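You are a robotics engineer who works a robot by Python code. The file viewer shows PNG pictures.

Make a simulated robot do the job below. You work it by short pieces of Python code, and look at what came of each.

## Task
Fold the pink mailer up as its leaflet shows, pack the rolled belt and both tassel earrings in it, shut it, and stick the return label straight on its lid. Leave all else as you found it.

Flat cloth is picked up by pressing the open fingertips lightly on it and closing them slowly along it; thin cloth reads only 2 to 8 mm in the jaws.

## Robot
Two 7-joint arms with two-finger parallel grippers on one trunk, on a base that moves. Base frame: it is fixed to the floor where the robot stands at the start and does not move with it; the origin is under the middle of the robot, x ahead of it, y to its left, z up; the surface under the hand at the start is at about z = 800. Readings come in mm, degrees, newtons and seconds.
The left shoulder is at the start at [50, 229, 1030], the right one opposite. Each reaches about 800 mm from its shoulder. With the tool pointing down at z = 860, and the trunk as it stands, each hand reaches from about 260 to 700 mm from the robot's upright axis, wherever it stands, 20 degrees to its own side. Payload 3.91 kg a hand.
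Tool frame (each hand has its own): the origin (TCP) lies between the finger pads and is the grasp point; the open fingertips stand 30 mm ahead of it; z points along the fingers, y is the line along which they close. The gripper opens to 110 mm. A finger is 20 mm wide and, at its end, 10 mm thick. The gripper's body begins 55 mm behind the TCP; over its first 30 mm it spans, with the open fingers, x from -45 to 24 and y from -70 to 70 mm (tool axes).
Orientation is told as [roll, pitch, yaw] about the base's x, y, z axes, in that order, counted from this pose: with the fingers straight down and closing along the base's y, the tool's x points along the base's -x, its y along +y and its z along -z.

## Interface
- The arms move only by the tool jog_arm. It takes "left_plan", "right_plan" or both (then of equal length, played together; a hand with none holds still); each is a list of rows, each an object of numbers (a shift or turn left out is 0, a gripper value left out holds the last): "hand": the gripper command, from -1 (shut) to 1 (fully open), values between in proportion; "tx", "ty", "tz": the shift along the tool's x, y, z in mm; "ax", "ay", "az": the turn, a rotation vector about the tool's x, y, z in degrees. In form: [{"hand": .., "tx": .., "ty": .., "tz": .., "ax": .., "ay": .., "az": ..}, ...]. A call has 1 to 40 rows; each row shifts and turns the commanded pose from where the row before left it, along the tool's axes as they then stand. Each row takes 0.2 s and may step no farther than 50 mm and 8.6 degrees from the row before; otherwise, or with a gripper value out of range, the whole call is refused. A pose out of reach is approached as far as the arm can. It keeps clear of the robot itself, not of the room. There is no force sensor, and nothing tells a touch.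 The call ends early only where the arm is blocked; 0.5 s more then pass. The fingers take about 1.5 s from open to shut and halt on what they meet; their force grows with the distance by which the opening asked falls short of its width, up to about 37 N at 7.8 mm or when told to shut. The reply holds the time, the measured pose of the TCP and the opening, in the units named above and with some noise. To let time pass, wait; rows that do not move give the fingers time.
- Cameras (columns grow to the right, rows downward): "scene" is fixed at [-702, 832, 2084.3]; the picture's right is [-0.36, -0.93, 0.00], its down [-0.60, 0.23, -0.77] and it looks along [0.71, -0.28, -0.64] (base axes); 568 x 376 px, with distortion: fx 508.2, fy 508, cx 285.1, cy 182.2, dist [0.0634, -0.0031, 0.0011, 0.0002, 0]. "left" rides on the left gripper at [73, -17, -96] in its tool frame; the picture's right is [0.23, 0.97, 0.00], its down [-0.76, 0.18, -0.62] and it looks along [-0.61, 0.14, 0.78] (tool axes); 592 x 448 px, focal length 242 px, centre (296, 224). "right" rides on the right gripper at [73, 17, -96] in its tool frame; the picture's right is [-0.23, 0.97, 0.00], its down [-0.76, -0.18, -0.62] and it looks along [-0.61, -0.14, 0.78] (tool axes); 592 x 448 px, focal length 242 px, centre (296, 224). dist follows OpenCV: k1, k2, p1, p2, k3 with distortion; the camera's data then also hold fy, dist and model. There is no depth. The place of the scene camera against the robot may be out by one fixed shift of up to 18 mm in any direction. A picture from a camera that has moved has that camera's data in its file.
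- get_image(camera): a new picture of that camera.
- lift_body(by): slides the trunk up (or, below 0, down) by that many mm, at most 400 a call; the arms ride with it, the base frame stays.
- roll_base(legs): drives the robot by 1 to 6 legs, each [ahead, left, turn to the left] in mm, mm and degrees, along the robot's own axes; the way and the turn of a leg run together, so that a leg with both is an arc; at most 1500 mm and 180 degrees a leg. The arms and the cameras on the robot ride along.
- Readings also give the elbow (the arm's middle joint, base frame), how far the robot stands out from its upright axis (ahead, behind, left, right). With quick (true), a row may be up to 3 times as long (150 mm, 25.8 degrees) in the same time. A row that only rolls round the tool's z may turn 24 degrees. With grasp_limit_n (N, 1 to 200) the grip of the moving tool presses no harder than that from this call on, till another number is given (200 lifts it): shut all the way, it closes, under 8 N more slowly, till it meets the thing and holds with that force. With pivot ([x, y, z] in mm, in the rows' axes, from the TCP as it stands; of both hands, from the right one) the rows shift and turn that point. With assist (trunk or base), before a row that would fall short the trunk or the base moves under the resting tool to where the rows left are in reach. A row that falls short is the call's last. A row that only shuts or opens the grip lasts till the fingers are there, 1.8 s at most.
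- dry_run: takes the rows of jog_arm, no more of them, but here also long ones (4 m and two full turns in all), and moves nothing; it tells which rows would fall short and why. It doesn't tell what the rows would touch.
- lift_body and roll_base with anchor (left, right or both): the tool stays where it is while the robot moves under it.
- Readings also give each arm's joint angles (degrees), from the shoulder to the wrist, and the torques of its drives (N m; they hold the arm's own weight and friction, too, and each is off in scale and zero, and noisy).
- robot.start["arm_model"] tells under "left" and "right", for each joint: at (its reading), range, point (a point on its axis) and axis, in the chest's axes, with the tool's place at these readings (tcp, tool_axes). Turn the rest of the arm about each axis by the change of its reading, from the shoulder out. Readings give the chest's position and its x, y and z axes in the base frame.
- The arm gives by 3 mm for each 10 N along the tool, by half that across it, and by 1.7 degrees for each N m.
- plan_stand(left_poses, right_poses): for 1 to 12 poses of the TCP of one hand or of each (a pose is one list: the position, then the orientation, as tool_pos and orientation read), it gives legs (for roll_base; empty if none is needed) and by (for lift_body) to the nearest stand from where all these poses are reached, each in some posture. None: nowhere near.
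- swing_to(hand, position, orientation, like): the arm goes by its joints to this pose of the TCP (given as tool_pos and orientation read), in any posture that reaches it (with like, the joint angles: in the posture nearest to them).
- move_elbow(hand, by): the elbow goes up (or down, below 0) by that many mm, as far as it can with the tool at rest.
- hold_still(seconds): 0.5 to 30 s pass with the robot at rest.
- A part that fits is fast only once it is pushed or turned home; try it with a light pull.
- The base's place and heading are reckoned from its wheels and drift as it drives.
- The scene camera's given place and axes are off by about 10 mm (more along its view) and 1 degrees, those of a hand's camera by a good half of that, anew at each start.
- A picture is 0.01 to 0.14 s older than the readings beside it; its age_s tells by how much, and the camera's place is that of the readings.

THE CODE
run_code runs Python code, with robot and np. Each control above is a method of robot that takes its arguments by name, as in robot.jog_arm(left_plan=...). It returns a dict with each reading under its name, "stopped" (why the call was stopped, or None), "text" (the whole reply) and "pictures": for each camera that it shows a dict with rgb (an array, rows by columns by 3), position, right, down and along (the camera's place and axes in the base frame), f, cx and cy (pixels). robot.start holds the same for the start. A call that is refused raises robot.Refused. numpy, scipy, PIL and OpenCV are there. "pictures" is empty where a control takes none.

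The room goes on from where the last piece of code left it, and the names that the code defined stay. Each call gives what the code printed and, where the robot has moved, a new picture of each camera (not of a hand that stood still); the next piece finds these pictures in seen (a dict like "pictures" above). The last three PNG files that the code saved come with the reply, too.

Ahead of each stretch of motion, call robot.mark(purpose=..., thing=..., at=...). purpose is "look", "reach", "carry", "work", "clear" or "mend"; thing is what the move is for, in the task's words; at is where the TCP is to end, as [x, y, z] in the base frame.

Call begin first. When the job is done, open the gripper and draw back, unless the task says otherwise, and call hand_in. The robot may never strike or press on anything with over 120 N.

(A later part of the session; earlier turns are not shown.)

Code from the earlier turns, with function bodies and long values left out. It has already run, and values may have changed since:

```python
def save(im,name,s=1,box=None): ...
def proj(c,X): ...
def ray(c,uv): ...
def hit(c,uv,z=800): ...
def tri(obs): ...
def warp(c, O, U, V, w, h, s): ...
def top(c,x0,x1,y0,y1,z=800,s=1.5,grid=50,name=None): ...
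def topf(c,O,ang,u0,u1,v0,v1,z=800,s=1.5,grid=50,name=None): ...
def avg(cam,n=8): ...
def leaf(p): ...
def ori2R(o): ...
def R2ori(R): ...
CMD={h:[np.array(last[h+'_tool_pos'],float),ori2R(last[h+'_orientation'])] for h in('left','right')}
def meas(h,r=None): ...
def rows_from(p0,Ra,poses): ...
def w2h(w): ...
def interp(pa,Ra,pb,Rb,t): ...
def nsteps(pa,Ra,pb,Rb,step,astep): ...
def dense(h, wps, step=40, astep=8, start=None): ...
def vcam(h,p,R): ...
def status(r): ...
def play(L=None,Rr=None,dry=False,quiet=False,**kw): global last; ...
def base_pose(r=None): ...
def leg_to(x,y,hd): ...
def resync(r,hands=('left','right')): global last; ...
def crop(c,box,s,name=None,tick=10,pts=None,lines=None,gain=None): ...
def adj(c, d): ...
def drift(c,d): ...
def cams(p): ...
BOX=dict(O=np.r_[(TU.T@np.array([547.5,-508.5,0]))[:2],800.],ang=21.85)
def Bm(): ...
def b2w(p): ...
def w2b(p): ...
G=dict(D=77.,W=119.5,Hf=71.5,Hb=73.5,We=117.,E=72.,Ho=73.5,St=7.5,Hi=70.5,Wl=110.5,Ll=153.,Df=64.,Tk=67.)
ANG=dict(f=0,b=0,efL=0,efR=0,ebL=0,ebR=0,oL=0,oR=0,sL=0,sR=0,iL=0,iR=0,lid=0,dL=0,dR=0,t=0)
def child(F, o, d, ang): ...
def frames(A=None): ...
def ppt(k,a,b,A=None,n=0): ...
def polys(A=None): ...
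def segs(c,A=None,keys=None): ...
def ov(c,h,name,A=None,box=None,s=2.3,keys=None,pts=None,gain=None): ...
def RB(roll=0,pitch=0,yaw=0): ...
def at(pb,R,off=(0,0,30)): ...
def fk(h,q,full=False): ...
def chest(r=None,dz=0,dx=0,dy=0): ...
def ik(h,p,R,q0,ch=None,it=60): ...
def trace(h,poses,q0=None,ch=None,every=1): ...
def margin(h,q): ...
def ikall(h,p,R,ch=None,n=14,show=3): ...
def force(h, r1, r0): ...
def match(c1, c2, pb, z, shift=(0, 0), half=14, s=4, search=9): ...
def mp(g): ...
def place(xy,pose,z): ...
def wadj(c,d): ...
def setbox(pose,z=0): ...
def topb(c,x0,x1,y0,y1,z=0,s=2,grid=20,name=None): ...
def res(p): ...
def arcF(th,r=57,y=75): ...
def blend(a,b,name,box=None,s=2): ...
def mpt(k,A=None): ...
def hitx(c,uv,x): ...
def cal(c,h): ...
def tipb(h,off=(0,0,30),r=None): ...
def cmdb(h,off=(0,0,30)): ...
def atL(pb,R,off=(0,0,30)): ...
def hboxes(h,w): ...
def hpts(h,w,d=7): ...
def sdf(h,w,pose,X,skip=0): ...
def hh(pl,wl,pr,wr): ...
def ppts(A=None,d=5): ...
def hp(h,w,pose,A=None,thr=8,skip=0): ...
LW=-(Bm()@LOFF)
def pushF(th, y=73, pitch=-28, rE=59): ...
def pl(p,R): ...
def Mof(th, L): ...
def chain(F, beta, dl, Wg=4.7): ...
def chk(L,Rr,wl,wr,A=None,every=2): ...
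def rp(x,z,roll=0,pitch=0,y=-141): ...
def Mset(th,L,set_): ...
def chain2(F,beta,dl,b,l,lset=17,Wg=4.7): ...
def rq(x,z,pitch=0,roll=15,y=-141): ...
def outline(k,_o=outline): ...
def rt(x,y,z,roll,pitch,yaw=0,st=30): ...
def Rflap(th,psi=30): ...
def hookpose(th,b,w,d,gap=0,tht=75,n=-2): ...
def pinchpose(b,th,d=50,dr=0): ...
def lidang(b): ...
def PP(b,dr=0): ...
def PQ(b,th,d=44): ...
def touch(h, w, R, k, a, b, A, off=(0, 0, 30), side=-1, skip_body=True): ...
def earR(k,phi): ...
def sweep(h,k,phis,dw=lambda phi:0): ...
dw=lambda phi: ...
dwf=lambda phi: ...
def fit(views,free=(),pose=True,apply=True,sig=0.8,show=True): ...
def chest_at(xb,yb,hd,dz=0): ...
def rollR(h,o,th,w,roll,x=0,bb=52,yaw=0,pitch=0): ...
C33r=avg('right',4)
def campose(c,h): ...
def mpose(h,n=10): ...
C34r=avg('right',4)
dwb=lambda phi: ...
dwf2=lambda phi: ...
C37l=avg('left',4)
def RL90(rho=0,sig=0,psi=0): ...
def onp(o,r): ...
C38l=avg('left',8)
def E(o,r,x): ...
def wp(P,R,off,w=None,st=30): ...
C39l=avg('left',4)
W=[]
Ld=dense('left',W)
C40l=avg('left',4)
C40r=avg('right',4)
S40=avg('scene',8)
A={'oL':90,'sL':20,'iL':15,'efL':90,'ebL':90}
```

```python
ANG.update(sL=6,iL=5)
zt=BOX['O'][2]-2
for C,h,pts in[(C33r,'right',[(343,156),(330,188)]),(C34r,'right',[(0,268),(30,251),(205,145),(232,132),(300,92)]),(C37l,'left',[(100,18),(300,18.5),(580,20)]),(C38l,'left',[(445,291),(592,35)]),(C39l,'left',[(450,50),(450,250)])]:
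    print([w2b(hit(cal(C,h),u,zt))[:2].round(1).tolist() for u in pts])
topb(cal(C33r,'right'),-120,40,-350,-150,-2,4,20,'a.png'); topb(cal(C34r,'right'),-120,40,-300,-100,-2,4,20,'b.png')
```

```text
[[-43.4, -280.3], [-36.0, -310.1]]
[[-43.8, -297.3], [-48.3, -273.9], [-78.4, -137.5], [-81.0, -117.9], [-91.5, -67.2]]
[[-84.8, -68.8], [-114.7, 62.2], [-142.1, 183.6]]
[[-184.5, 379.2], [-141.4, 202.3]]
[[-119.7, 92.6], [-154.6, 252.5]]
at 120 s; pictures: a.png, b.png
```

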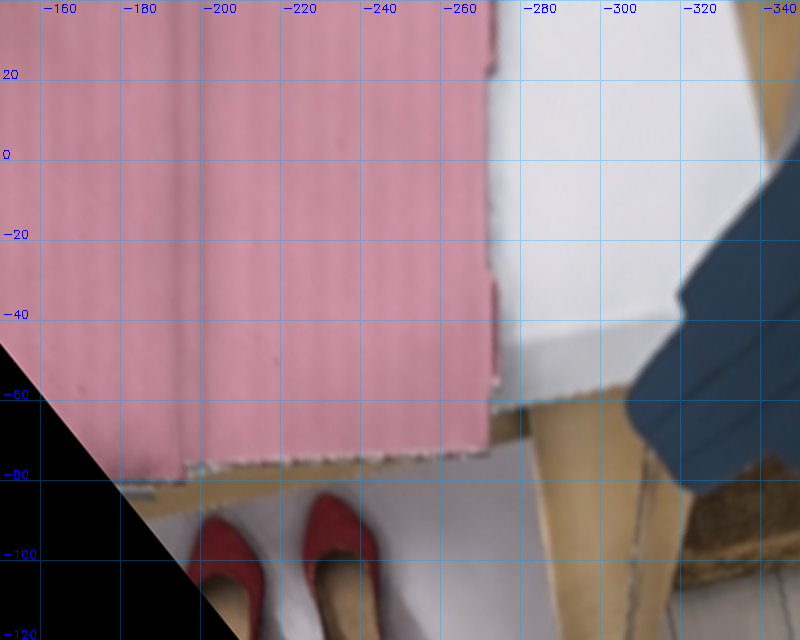

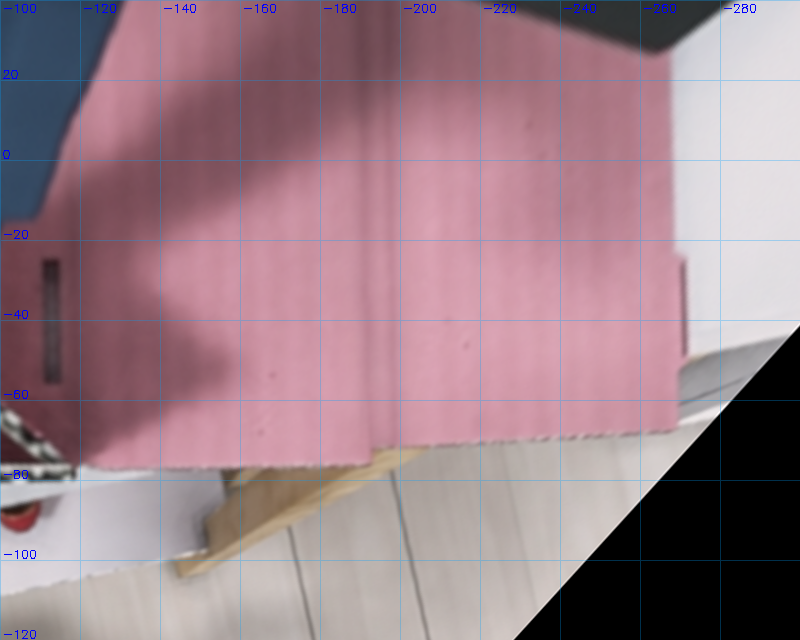

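```python
W=[wp(E(o,r,0),RL90(rho),(10,0,30)) for o,r,rho in[(80,86,45),(63,87,46),(48,88,47),(36,95,47),(32,130,46),(33,168,42)]]
RHd=RB(0,-10,0)
Ra_=interp(np.zeros(3),RL90(42),np.zeros(3),RHd,0.22)[1]; Rb_=interp(np.zeros(3),RL90(42),np.zeros(3),RHd,0.62)[1]; Rc_=interp(np.zeros(3),RL90(42),np.zeros(3),RHd,0.9)[1]
W=[(w[0],w[1],None,45) for w in W]+[wp([0,240,140],Ra_,(0,0,30),None,40),wp([0,125,145],Rb_,(0,0,30),110,40),wp([0,52,110],Rc_,(0,0,30),110,40),wp([-8,46,25],RHd,(10,0,30),110,40),wp([-8,46,-8],RHd,(10,0,30),110,17)]
Ld=dense('left',W)
RC=RB(45,0,-15); PT=(0,10,30)
Rw=[(at([0,-52,45],RHd),RHd,110,28),(at([-15,-95,115],RB(6,-8,-3)),RB(6,-8,-3),0,40),(at([-45,-200,100],RB(24,-4,-8)),RB(24,-4,-8),0,40),(at([-68,-290,12],RC,PT),RC,0,30)]
Rd=[(CMD['right'][0],CMD['right'][1],None)]*5+dense('right',Rw)
print(len(Ld),len(Rd)); A={'oL':40,'sL':0,'iL':0,'efL':70,'ebL':70}
for i,w in enumerate(Ld): print(i,w2b(w[0]+LW+w[1]@[0,0,30]).round(),hp('left',64 if i<10 else 110,w[:2],A,12))
for i,w in enumerate(Rd): print(i,w2b(w[0]+w[1]@[0,0,30]).round(),hp('right',110 if i<10 else 40,w[:2],A,12))
chk(Ld,Rd,110,110,every=1); q=trace('right',Rd,every=4); q=trace('left',Ld,every=4)
```

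```text
24 18
0 [  0. 142.  76.] {'efL': (1.2, 0), 'ebL': (1.4, 2), 'iL': (6.8, 4)}
1 [ -0. 166.  68.] {}
2 [ -0. 186.  56.] {'sL': (7.5, 2), 'iL': (-5.9, 1)}
3 [ -0. 204.  47.] {'iL': (5.1, 3)}
4 [  0. 237.  60.] {}
5 [  0. 268.  83.] {}
6 [ -0. 259. 102.] {}
7 [ -0. 249. 121.] {}
8 [  0. 240. 140.] {}
9 [ -0. 221. 141.] {}
10 [ -1. 202. 141.] {}
11 [ -1. 182. 142.] {}
12 [ -1. 163. 143.] {}
13 [ -0. 144. 144.] {}
14 [ -0. 125. 145.] {}
15 [ -0. 107. 136.] {}
16 [ -0.  89. 127.] {}
17 [ -0.  70. 119.] {}
18 [ -0.  52. 110.] {}
19 [ 1. 50. 82.] {}
20 [ 1. 48. 54.] {}
21 [ 2. 46. 27.] {}
22 [ 2. 46. 10.] {'base': (9.8, 0), 'table': np.float64(10.5)}
23 [ 2. 46. -6.] {'base': (-4.4, 0), 'oL': (8.0, 0), 'table': np.float64(-6.0)}
0 [ -1. -48.  -7.] {'base': (-5.0, 0), 'oR': (4.8, 2), 'table': np.float64(-7.0)}
1 [ -1. -48.  -7.] {'base': (-5.0, 0), 'oR': (4.8, 2), 'table': np.float64(-7.0)}
2 [ -1. -48.  -7.] {'base': (-5.0, 0), 'oR': (4.8, 2), 'table': np.float64(-7.0)}
3 [ -1. -48.  -7.] {'base': (-5.0, 0), 'oR': (4.8, 2), 'table': np.float64(-7.0)}
4 [ -1. -48.  -7.] {'base': (-5.0, 0), 'oR': (4.8, 2), 'table': np.float64(-7.0)}
5 [ -1. -50.  19.] {}
6 [  0. -52.  45.] {}
7 [ -5. -66.  68.] {}
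8 [-10. -81.  92.] {}
9 [-15. -95. 115.] {}
10 [ -25. -130.  110.] {}
11 [ -35. -165.  105.] {}
12 [ -45. -200.  100.] {}
13 [ -50. -219.   81.] {}
14 [ -55. -238.   62.] {}
15 [ -60. -258.   43.] {}
16 [ -65. -277.   24.] {'table': np.float64(5.9)}
17 [ -70. -297.    5.] {'table': np.float64(-14.3)}
hh [118.4, 142.1, 161.4, 179.4, 212.0, 244.2, 234.4, 235.1, 234.7, 223.6, 238.2, 251.3, 265.5, 265.7, 267.7, 269.4, 272.2, 275.7, 253.3, 245.2, 238.1, 233.2, 232.6, 232.0]
0 [  80   20 -104   98 -112   73  -97] err 0.0 elbow [-102. -330.  295.]
4 [  80   21 -103   98 -113   73  -97] err 0.0 elbow [-102. -331.  292.]
8 [  90   31  -97  110 -101   78  -98] err 0.0 elbow [-118. -384.  345.]
12 [  81   68  -90  122  -89   62 -120] err 0.0 elbow [-257. -521.  328.]
16 [  39   82  -65  112  -66   44 -158] err 0.0 elbow [-347. -547.  306.]
17 [   7   79  -34  106  -61   46 -168] err 0.0 elbow [-367. -545.  281.]
0 [ 68  59 -83  99 118 -56 113] err 0.0 elbow [-239.  473.  286.]
4 [ 44  63 -53  90 116 -71 100] err 0.0 elbow [-286.  485.  247.]
8 [ 64  63 -61  95 109 -85  98] err 0.0 elbow [-257.  484.  291.]
12 [ 81  52 -78 102 101 -83  93] err 0.0 elbow [-199.  450.  321.]
16 [ 89  37 -89 105  91 -82  88] err 0.0 elbow [-142.  389.  344.]
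20 [ 85  26 -99 104  75 -78  82] err 0.0 elbow [-115.  338.  323.]
23 [  77   25 -100  100   65  -75   80] err 0.0 elbow [-119.  329.  280.]
at 120 s; pictures: none, as the robot has not moved
```

```python
RC=RB(45,0,-22)
Rw[2]=(at([-45,-200,100],RB(24,-4,-12)),RB(24,-4,-12),0,40); Rw[3]=(at([-70,-288,12],RC,PT),RC,0,30)
Rd=[(CMD['right'][0],CMD['right'][1],None)]*6+dense('right',Rw)
o=play(Ld,Rd,dry=True)
```

```text
left every row is in reach
right every row is in reach
at 120 s; pictures: scene
```

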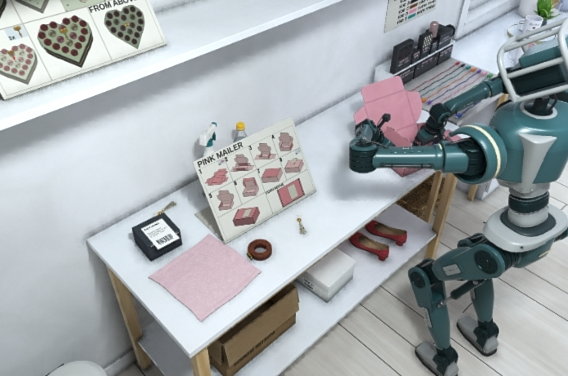

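```python
robot.mark(purpose='reach',thing='right side wall of the mailer, the left hand holds the base',at=Rd[-1][0].tolist())
r41=play(Ld,Rd)
C41l=avg('left',6); C41r=avg('right',8); S41=avg('scene',8)
ANG.update(oL=40,sL=0,iL=0,efL=70,ebL=70)
print(campose(C41r,'right')[0]-CMD['right'][0],r41['left_joint torques'])
ov(C41l,'left','l.png'); ov(C41r,'right','r.png'); crop(S41,(330,70,480,200),7,'s.png')
```

```text
left pos [ 635.6 -235.7  834.6] ori [0.0, -10.0, 9.8] w 109.8 | err [0.8 1.  9.7] [ 0.  -0.  -0.2] q [88, 22, -112, 101, 73, -66, 83]
right pos [ 620.8 -607.   828.9] ori [45.1, 0.0, -12.0] w 0.1 | err [-1.2  0.3 -0.6] [ 0.1 -0.  -0. ] q [62, 86, -98, 111, -51, 31, -170]
t 125.7 stopped None chest [209.3, -376.0, 1154.5]
[-0.07108538 -0.90832195 -0.777731  ] [7.47, 0.07, 1.98, 0.21, -0.14, 0.78, 0.08]
at 126 s; pictures: scene, right, left, l.png, r.png, s.png
```

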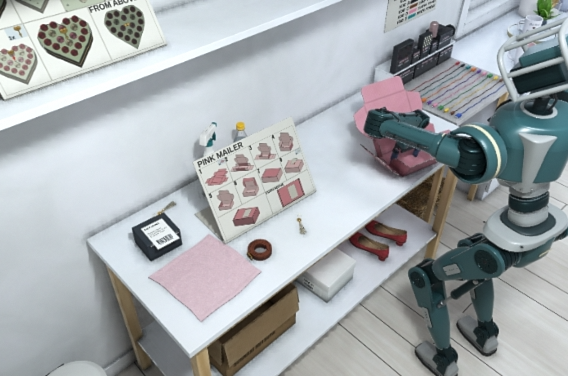

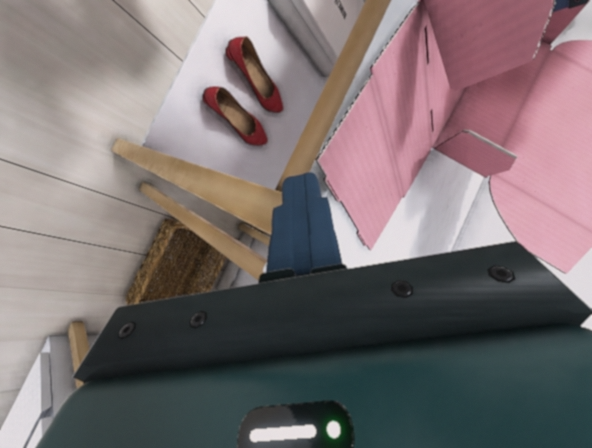

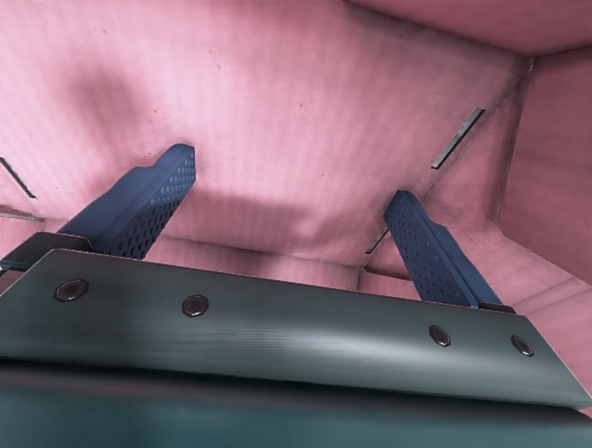

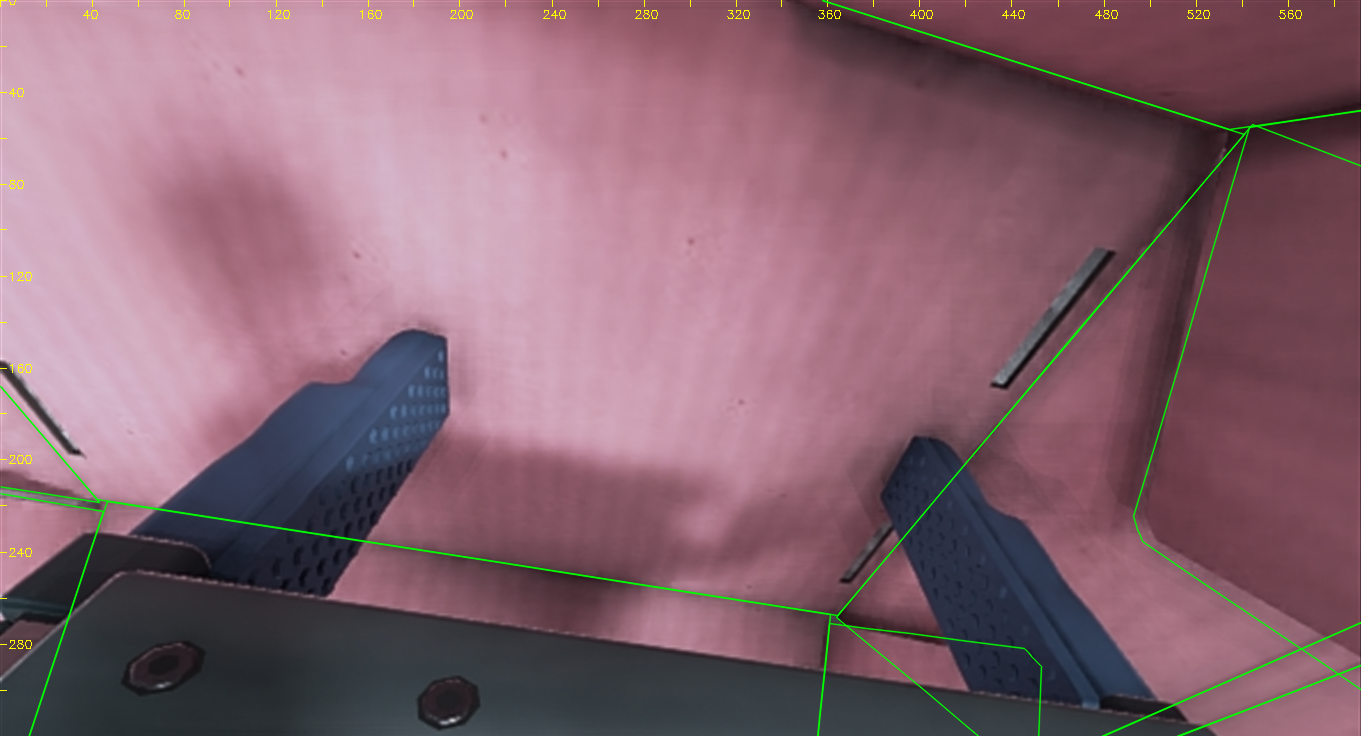

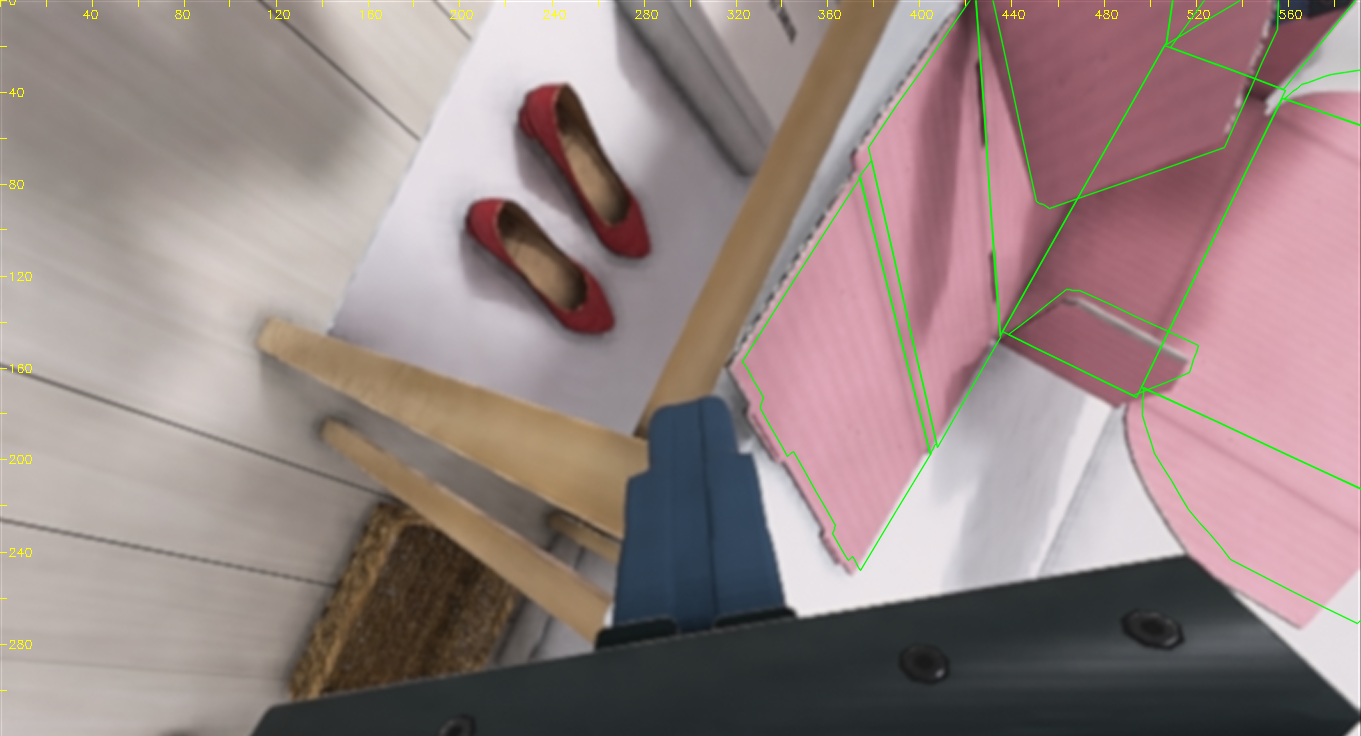

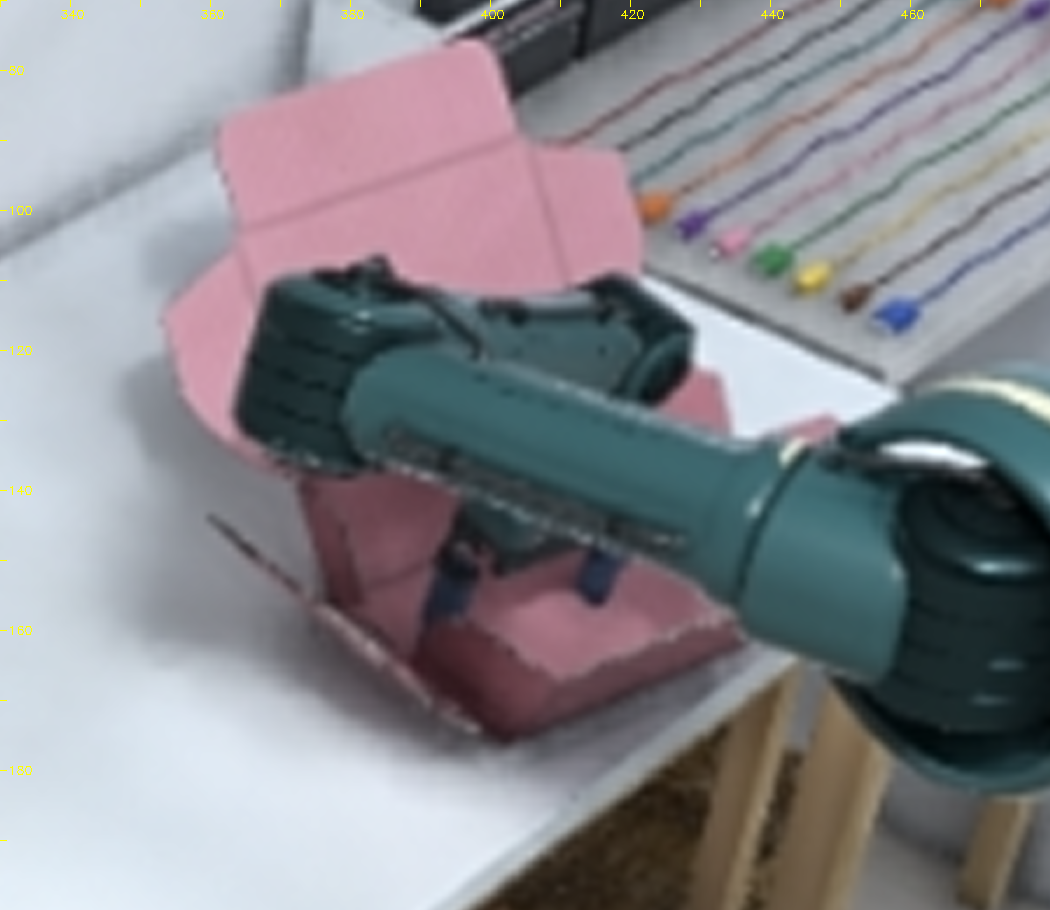

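```python
crop(C41r,(280,0,592,280),4,'r.png',gain=1.5)
pf=fit([(C41r,'right',{'riF':(318.5,160.5),'riB':(371,248),'roF':(371.5,67),'bBR':(433,148.5),'sRF1':(425.5,26),'sRF2':(427.5,63),'sRB1':(431.5,111),'sRB2':(432.5,131),('ebR',54.2,72,-1):(516,156),('efR',7,72,-2):(453,88),('efR',54.2,72,-2):(530,64),('dR',65,63.5,0):(566,272)})],free=('b','ebR','efR','f'),apply=False)
pf=fit([(C41l,'left',{'sRB2':(33.5,197.5),'sLB2':(367.5,252.5),'sLF1':(480.5,108.5),'sLF2':(434.5,168),'sRB1':(1,158),('efL',7,72):(501,235)})],free=('efL',),apply=False)
```

```text
pose [-0.8 -5.5 -0.2] +- [1.6 1.6 0.2] {'b': '64.6+-13.5', 'ebR': '63.2+-11.5', 'efR': '65.7+-1.9', 'f': '66.3+-0.8'} cam [[0.0, 0.0, 0.4]]
res [ -0.    0.    0.3  -1.8   0.3  -0.3   4.5   1.3  -0.3  -1.   -0.1   0.5  -0.8   1.3   0.4   0.3  -2.6   1.1   1.2  -8.7  -0.9   0.    7.9   0.8   0.2 -25.6
 -34.9  -0.   -0.1  -0.    0.1  -0.1  -0.1  -0. ]
pose [ 0.4 -0.7  0.2] +- [1.2 1.2 0.2] {'efL': '67.9+-0.4'} cam [[-0.0, 0.0, -0.0]]
res [-0.   0.  -0.   1.3  1.3 -0.4  0.7  0.8  0.  -0.7  0.4 -0.6 -0.9 -0.1 -1.   0.  -0.   0.  -0. ]
at 126 s; pictures: r.png
```

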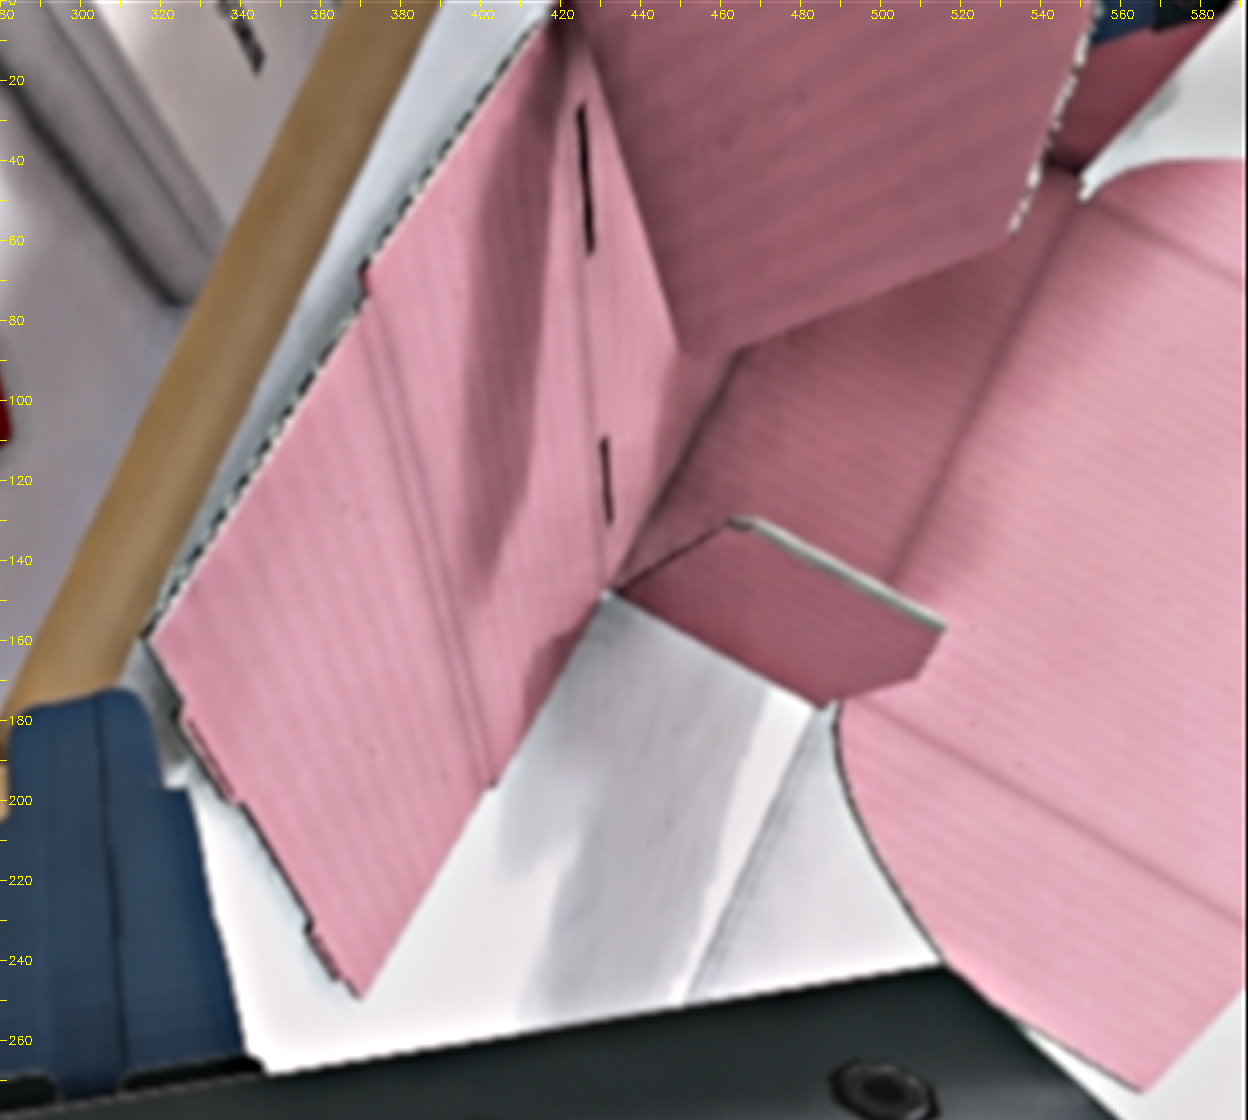

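```python
print(w2b(hit(cal(C41r,'right'),(326,193),BOX['O'][2]-2)))
def ER(o,r,x,hy=122): return np.array([x,-(hy+r*np.cos(np.radians(o))),r*np.sin(np.radians(o))-2])
PT=(0,8,30)
W=[(at([-70,-284,-8],RC,PT),RC,None,20),(at([-67,-262,-15],RC,PT),RC,None,15)]
for o,r,x,yaw,hy in[(1,137,-66,-22,122),(10,131,-60,-22,122),(19,120,-48,-20,122),(27,108,-34,-17,122),(35,97,-20,-14,121),(45,90,-8,-10,121),(57,88,0,-6,120),(69,87,0,-2,120),(80,86,0,0,119.5),(89,86,0,0,119.5),(96,86,0,0,119.5)]:
    R=RB(45,0,yaw); W.append((at(ER(o,r,x,hy),R,PT),R,None,30))
Rd=dense('right',W)
for w in Rd:
    Q=w2b(hpts('right',0)@w[1].T+w[0]); lo=Q[Q[:,2]<0]
    print(w2b(w[0]+w[1]@PT).round(),'table gap',None if not len(lo) else round(float((-48-(lo[:,1]+273)*0.2-lo[:,0]).min()),1),hh(meas('left'),110,w[:2],0)[0])
o=play(None,Rd,dry=True)
```

```text
[ -44.75105302 -279.55620291   -2.        ]
[ -70. -284.   -8.] table gap 14.9 267.6
[ -69. -273.  -11.] table gap 11.2 257.2
[ -67. -262.  -15.] table gap 7.5 246.9
[ -66. -259.    0.] table gap 9.8 241.6
[ -60. -251.   21.] table gap None 231.0
[ -48. -235.   37.] table gap None 212.9
[ -34. -218.   47.] table gap None 193.8
[ -20. -200.   54.] table gap None 175.0
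[  -8. -185.   62.] table gap None 159.4
[  -0. -168.   72.] table gap None 143.3
[  -0. -151.   79.] table gap None 127.3
[   0. -134.   83.] table gap None 110.9
[  -0. -121.   84.] table gap None 97.5
[   0. -111.   84.] table gap None 87.0
right every row is in reach
at 126 s; pictures: scene
```

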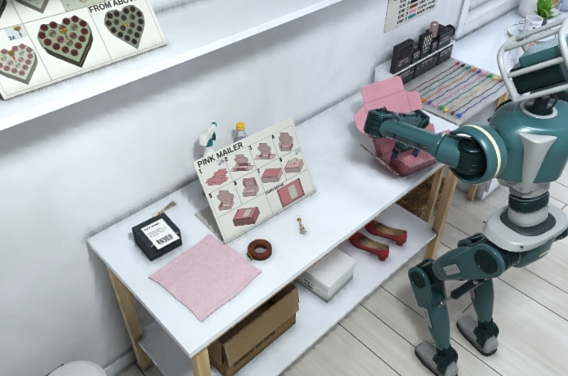

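```python
W=W[:2]
for o,r,x,yaw,hy in[(1,137,-66,-22,122),(10,131,-62,-22,122),(19,121,-57,-20,122),(27,109,-42,-17,122),(35,97,-25,-14,121),(45,90,-10,-10,121),(57,88,0,-6,120),(69,87,0,-2,120),(80,86,0,0,119.5),(89,86,0,0,119.5),(96,86,0,0,119.5)]:
    R=RB(45,0,yaw); W.append((at(ER(o,r,x,hy),R,PT),R,None,30))
Rd=dense('right',W)
robot.mark(purpose='work',thing='fold the right side wall up',at=Rd[-1][0].tolist())
r42=play(None,Rd)
C42l=avg('left',4); C42r=avg('right',6); S42=avg('scene',8)
A={'oR':94,'sR':6,'iR':5,'efR':103,'ebR':103}
ov(C42l,'left','l.png',A=A); ov(C42r,'right','r.png',A=A); crop(S42,(330,70,480,200),7,'s.png')
```

```text
left pos [ 636.7 -236.1  834.5] ori [0.0, -10.3, 10.2] w 109.7 | err [1.9 0.6 9.6] [ 0.1 -0.3  0.2] q [89, 22, -112, 101, 73, -67, 84]
right pos [ 670.4 -417.9  904.6] ori [44.8, -0.1, 10.1] w 0.1 | err [-0.2  1.2  2.1] [-0.2 -0.1  0.1] q [78, 55, -95, 104, -62, 47, -148]
t 128.9 stopped None chest [211.2, -375.9, 1148.2]
at 129 s; pictures: scene, right, l.png, r.png, s.png
```

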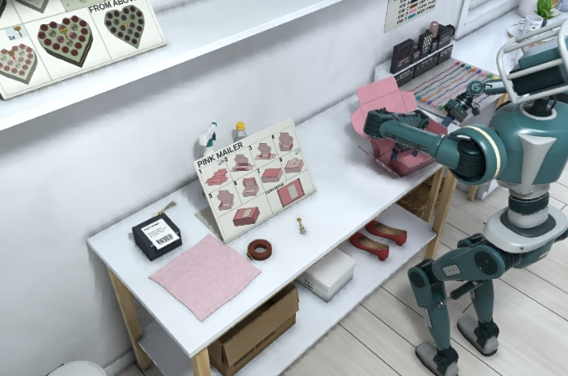

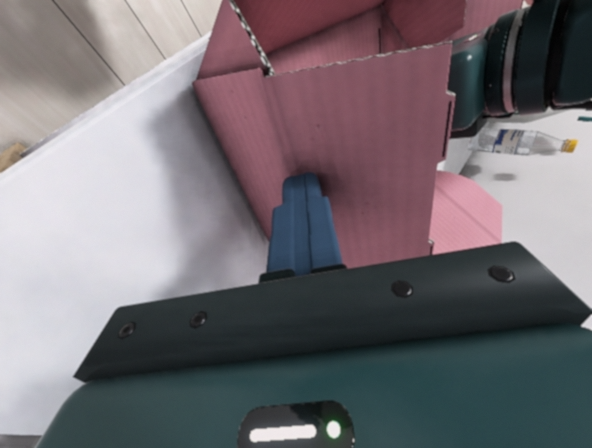

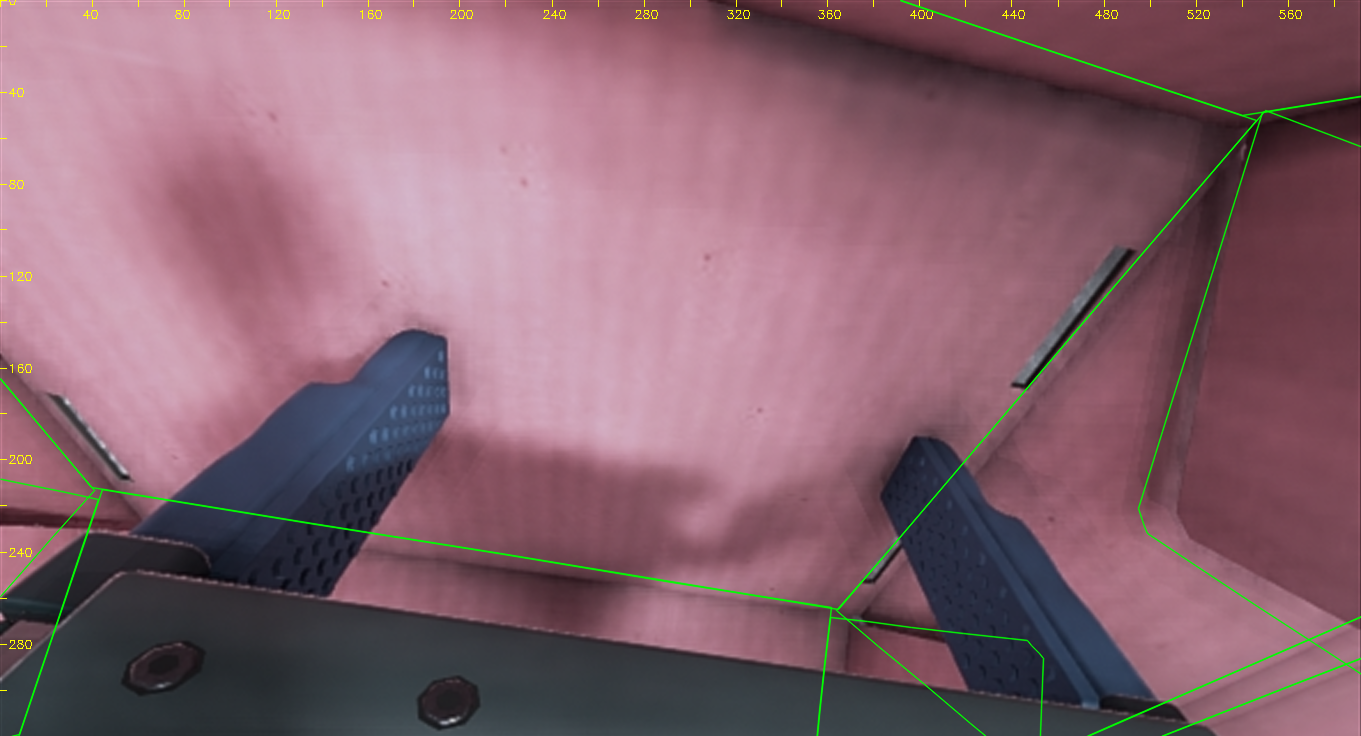

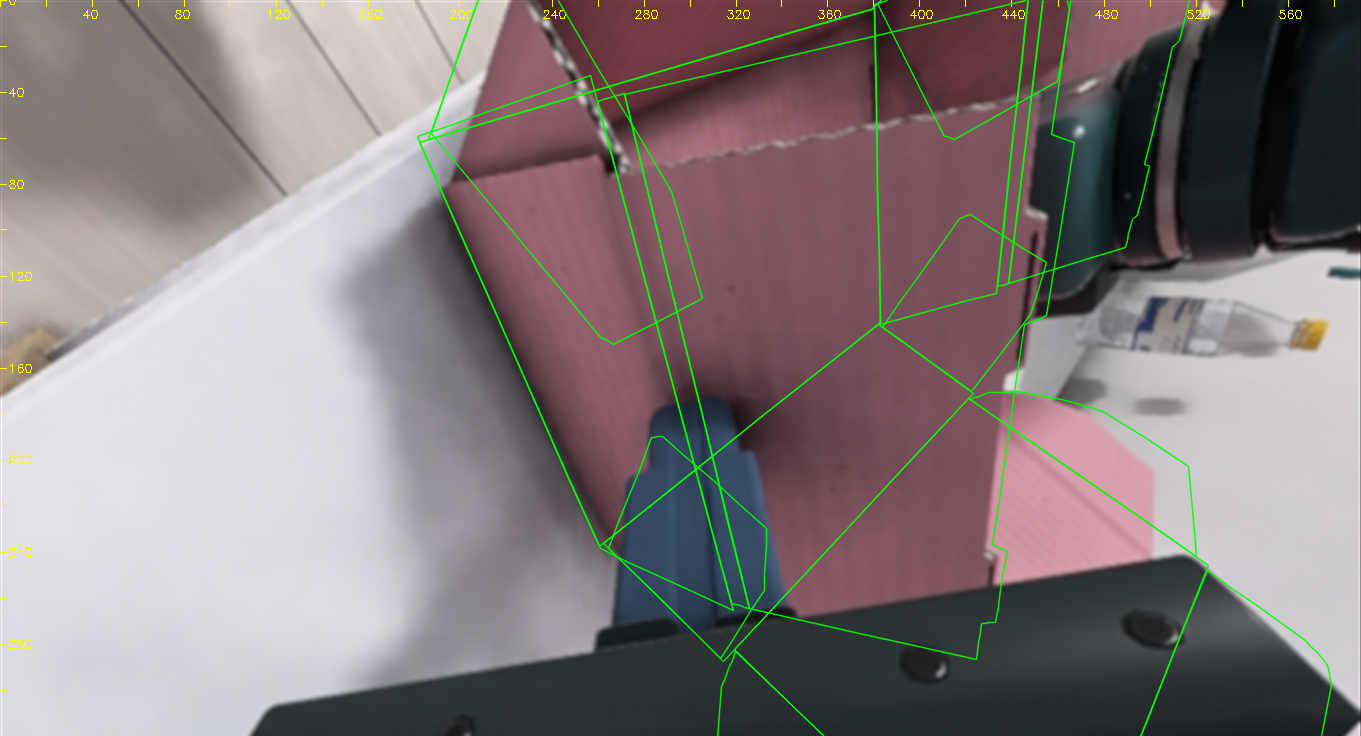

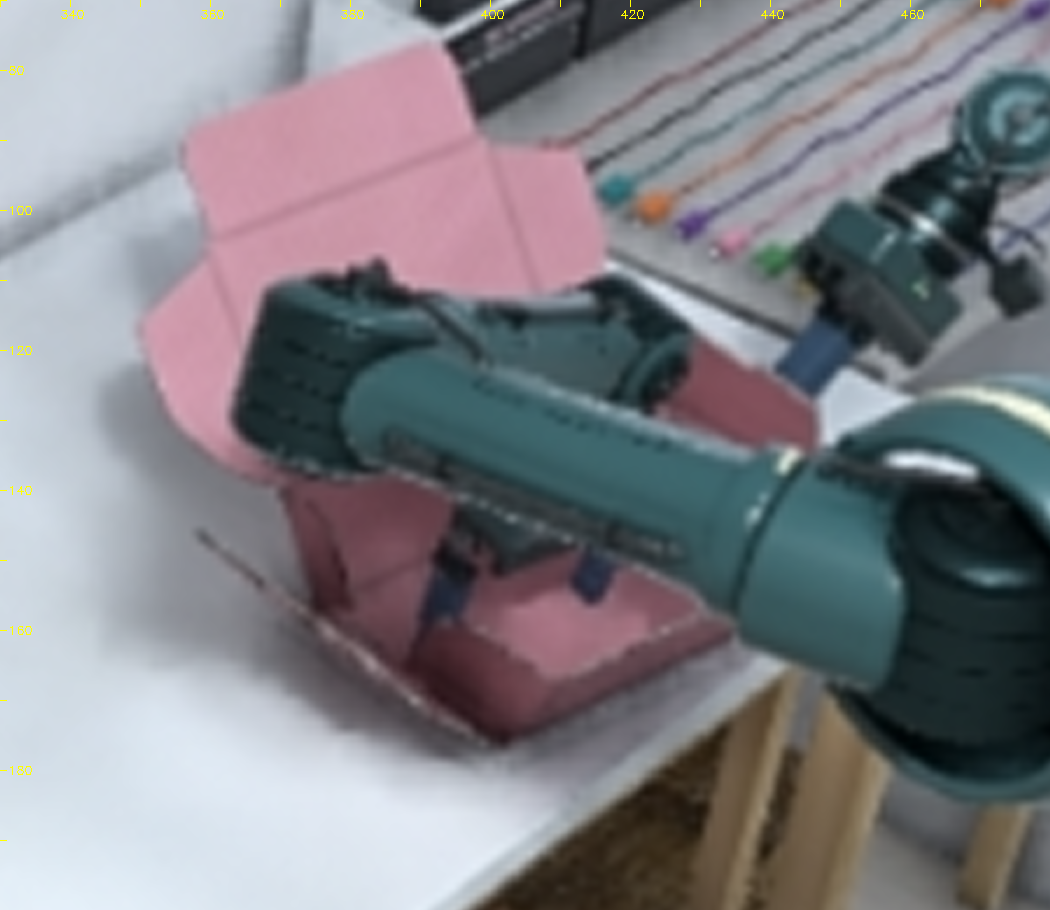

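```python
ANG.update(oR=87,sR=5,iR=4,efR=90,ebR=90)
pf=fit([(C42l,'left',{'sRB2':(55,208.5),'sRB1':(24,172),'sLB2':(378,253),'sLF1':(489.5,107.5),'sLF2':(443.5,167.5),('efL',7,72):(517,234)}),
 (C42r,'right',{('oR',-76.7,0,-2):(193,81),('oR',-76.7,73,-2):(262,67),('iR',-69.6,69.7,-2):(451,43),('iR',-54,69.7,-2):(446,91),('iR',-26,69.7,-2):(437,163),('iR',26,69.7,-2):(429,238),('iR',-72.5,0,-2):(271,75)})],free=('oR','iR','efL'),apply=True)
ov(C42l,'left','l.png'); ov(C42r,'right','r.png'); print(BOX, tipb('left',(10,0,30)), tipb('right',PT))
```

```text
pose [6.4 6.6 3. ] +- [1.  2.  0.1] {'oR': '91.5+-1.0', 'iR': '12.5+-1.8', 'efL': '66.8+-0.4'} cam [[-0.1, 1.8, -1.1], [0.1, -1.8, 3.2]]
res [-0.4  1.4 -0.9  0.4  0.5 -0.1 -0.9 -0.7  0.3  0.9  0.2 -0.2  0.8 -0.2 -2.2  0.4 -1.5  2.7 -0.3  0.3 -1.9  0.5 -0.1 -1.2 -0.7  1.2  1.3 -5.   0.2  1.6  5.1
  0.1  0.1  0.1  0.1  0.1  0.1 -0.1]
{'O': array([ 651.87827884, -276.26084467,  803.38559049]), 'ang': np.float64(13.011268282134964)} [-10.22803108  40.26652545   1.60983622] [ -12.45360198 -115.39311758   85.56438493]
at 129 s; pictures: l.png, r.png
```

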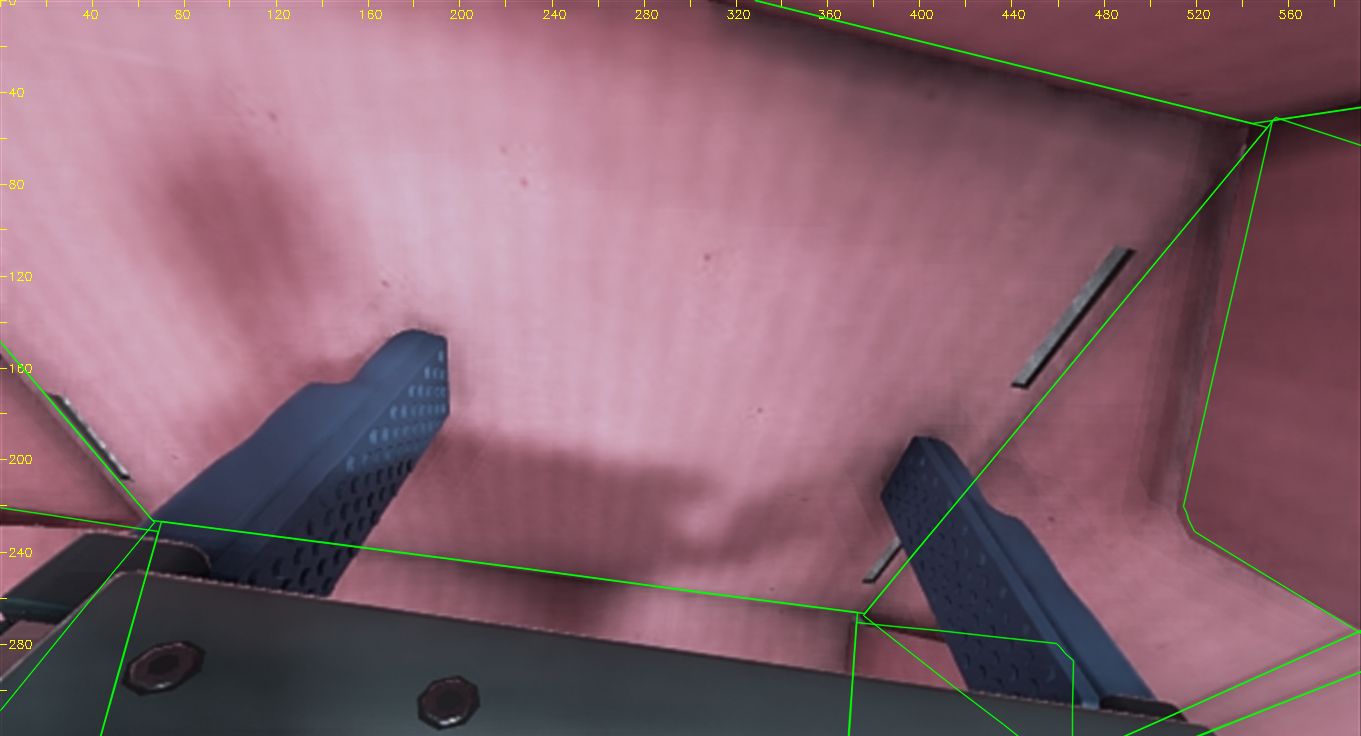

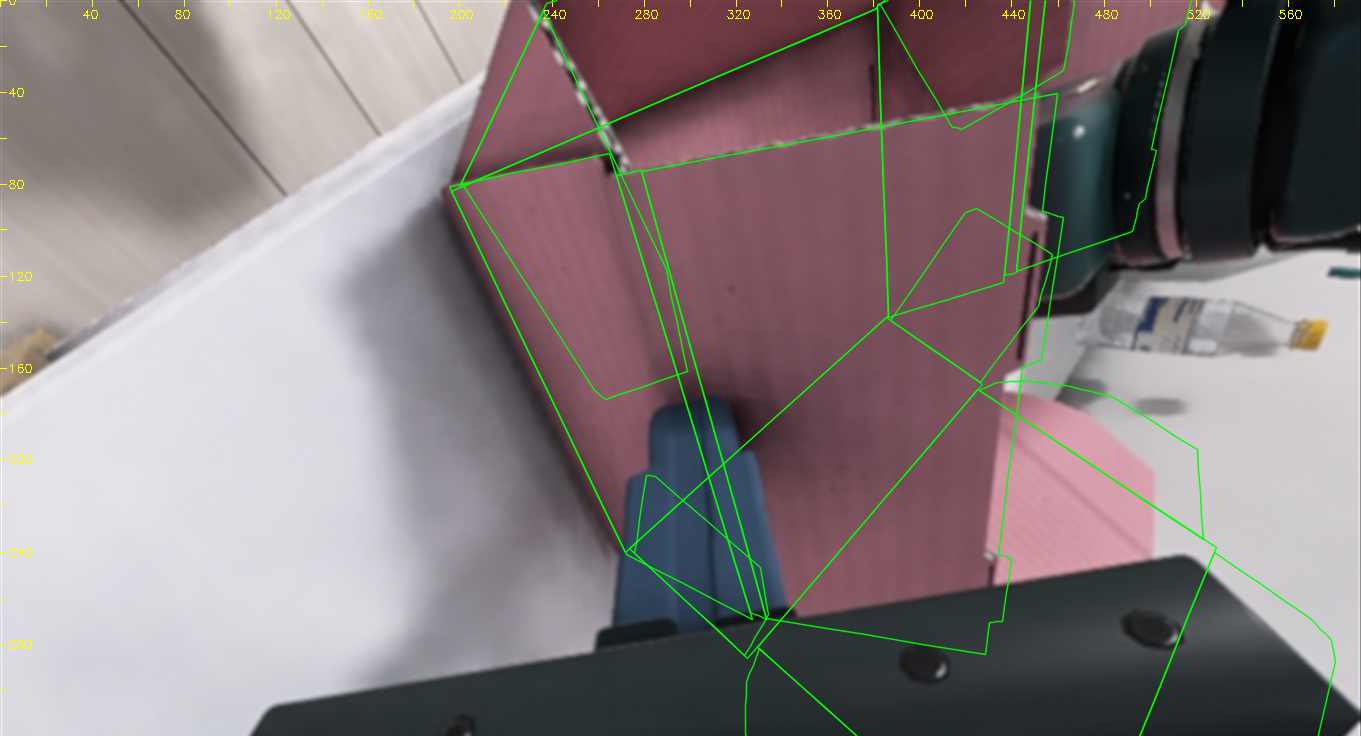

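```python
pf=fit([(C42l,'left',{'sRB2':(55,208.5),'sRB1':(24,172),'sLB2':(378,253),'sLF1':(489.5,107.5),'sLF2':(443.5,167.5)})],apply=True)
OFFH={'left':np.array([0,0,-1.]),'right':np.array([0,-1.5,-2.])}
def side2(o,th,rho,w,b=45,gap=0):
    o_,s_,ph,r=np.radians([o,o+th/2,o+th,rho]); D=lambda a:np.array([-np.cos(a),np.sin(a)])
    I=np.array([0,-1.])+73*D(o_)+7.1*D(s_); d=D(ph); m=np.array([-np.sin(ph),-np.cos(ph)])
    f=np.array([np.sin(r),-np.cos(r)]); e=np.array([np.cos(r),np.sin(r)])
    sup=max((-4*e+2*f)@-m,(0.5*e-2*f)@-m+4)
    c=I+b*d+(1+sup+gap)*m          # centre of the inner fingertip
    pad=c-4*e+2*f
    if w is None: w=(pad[0]+1.0)/e[0]
    return pad-w/2*e,w,pad,pad-w*e
def sideP(h,o,th,rho,w,b=45,gap=0,x=0,dz=0,du=0):
    s=1 if h=='left' else -1; c,w,pi_,po=side2(o,th,rho,w,b,gap); R=RB(-s*rho,0,0)
    P=np.array([x,s*(G['W']-c[0]-du),c[1]+dz])+OFFH[h]
    return ((atL if h=='left' else at)(P,R),R,w)
SEQ=[(38,0,50,40,45,4),(44,6,50,40),(53,15,49,40),(63,25,47,46),(73,35,44,52),(82,44,40,57),(88,53,36,62),(90,65,31,62),(90,78,26,62),(90,91,20,None),(90,105,14,None),(90,120,9,None),(90,135,5,None),(90,150,2,None),(90,163,0,None),(90,173,0,None),(90,180,0,None)]
for q_ in SEQ:
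    c,w,pi_,po=side2(*q_); pl=sideP('left',*q_); pr=sideP('right',*q_); A={'oR':q_[0],'sR':q_[1]/2,'iR':q_[1]/2,'efR':90,'ebR':90,'f':80,'b':80}
    print(q_[:3],'w %.1f'%w,'inner pad',pi_.round(1),'outer pad',po.round(1),hp('right',w,pr[:2],A,4),hh(pl[:2],w,pr[:2],w)[0])
```

```text
pose [ 0.1 -1.9  0.1] +- [1.2 1.2 0.1] {} cam [[-0.0, 0.0, -1.0]]
res [-0.   0.  -0.8  0.5  0.6  0.  -0.7 -0.8  0.1  0.5 -0.4 -0.5  0.4  0.  -0.   0. ]
(38, 0, 50) w 40.0 inner pad [-105.5   64.1] outer pad [-131.2   33.5] {'iR': (1.0, 1)} 436.5
(44, 6, 50) w 40.0 inner pad [-91.3  81.7] outer pad [-117.    51.1] {'iR': (1.3, 0)} 408.0
(53, 15, 49) w 40.0 inner pad [-69.6  99.2] outer pad [-95.9  69. ] {'iR': (0.4, 0)} 364.4
(63, 25, 47) w 46.0 inner pad [-41.7 111.5] outer pad [-73.1  77.8] {'iR': (-0.7, 0)} 308.0
(73, 35, 44) w 52.0 inner pad [-12.2 115.6] outer pad [-49.6  79.4] {'iR': (-0.9, 0)} 248.2
(82, 44, 40) w 57.0 inner pad [ 13.7 112.4] outer pad [-30.   75.7] {'iR': (-1.2, 0)} 195.7
(88, 53, 36) w 62.0 inner pad [ 31.4 105.1] outer pad [-18.8  68.7] {'iR': (-1.5, 0)} 159.3
(90, 65, 31) w 62.0 inner pad [40.8 96.3] outer pad [-12.4  64.4] {'iR': (-1.6, 0)} 139.6
(90, 78, 26) w 62.0 inner pad [45.  87.1] outer pad [-10.8  60. ] {'iR': (-1.2, 0)} 130.4
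(90, 91, 20) w 51.1 inner pad [47.1 77.2] outer pad [-1.  59.8] {'oR': (2.2, 2), 'iR': (-1.2, 0)} 125.4
(90, 105, 14) w 49.4 inner pad [46.9 66.3] outer pad [-1.  54.3] {'oR': (2.1, 2), 'iR': (-1.3, 0)} 125.1
(90, 120, 9) w 45.6 inner pad [44.  54.8] outer pad [-1.  47.7] {'oR': (1.7, 2), 'iR': (-1.6, 0)} 113.2
(90, 135, 5) w 39.5 inner pad [38.4 44.3] outer pad [-1.  40.9] {'oR': (1.6, 2), 'iR': (-2.1, 0)} 106.2
(90, 150, 2) w 31.2 inner pad [30.2 35.5] outer pad [-1.  34.4] {'oR': (1.6, 2), 'sR': (3.7, 3), 'iR': (-1.7, 0)} 105.1
(90, 163, 0) w 22.4 inner pad [21.4 29.6] outer pad [-1.  29.6] {'oR': (1.5, 3), 'sR': (2.4, 3), 'iR': (-1.3, 0)} 107.9
(90, 173, 0) w 14.7 inner pad [13.7 26.4] outer pad [-1.  26.4] {'oR': (1.5, 3), 'sR': (2.4, 3), 'iR': (-1.3, 0)} 115.6
(90, 180, 0) w 9.1 inner pad [ 8.1 25. ] outer pad [-1. 25.] {'oR': (1.5, 3), 'sR': (-0.5, 1), 'iR': (-1.5, 0)} 121.2
at 129 s; pictures: none, as the robot has not moved
```

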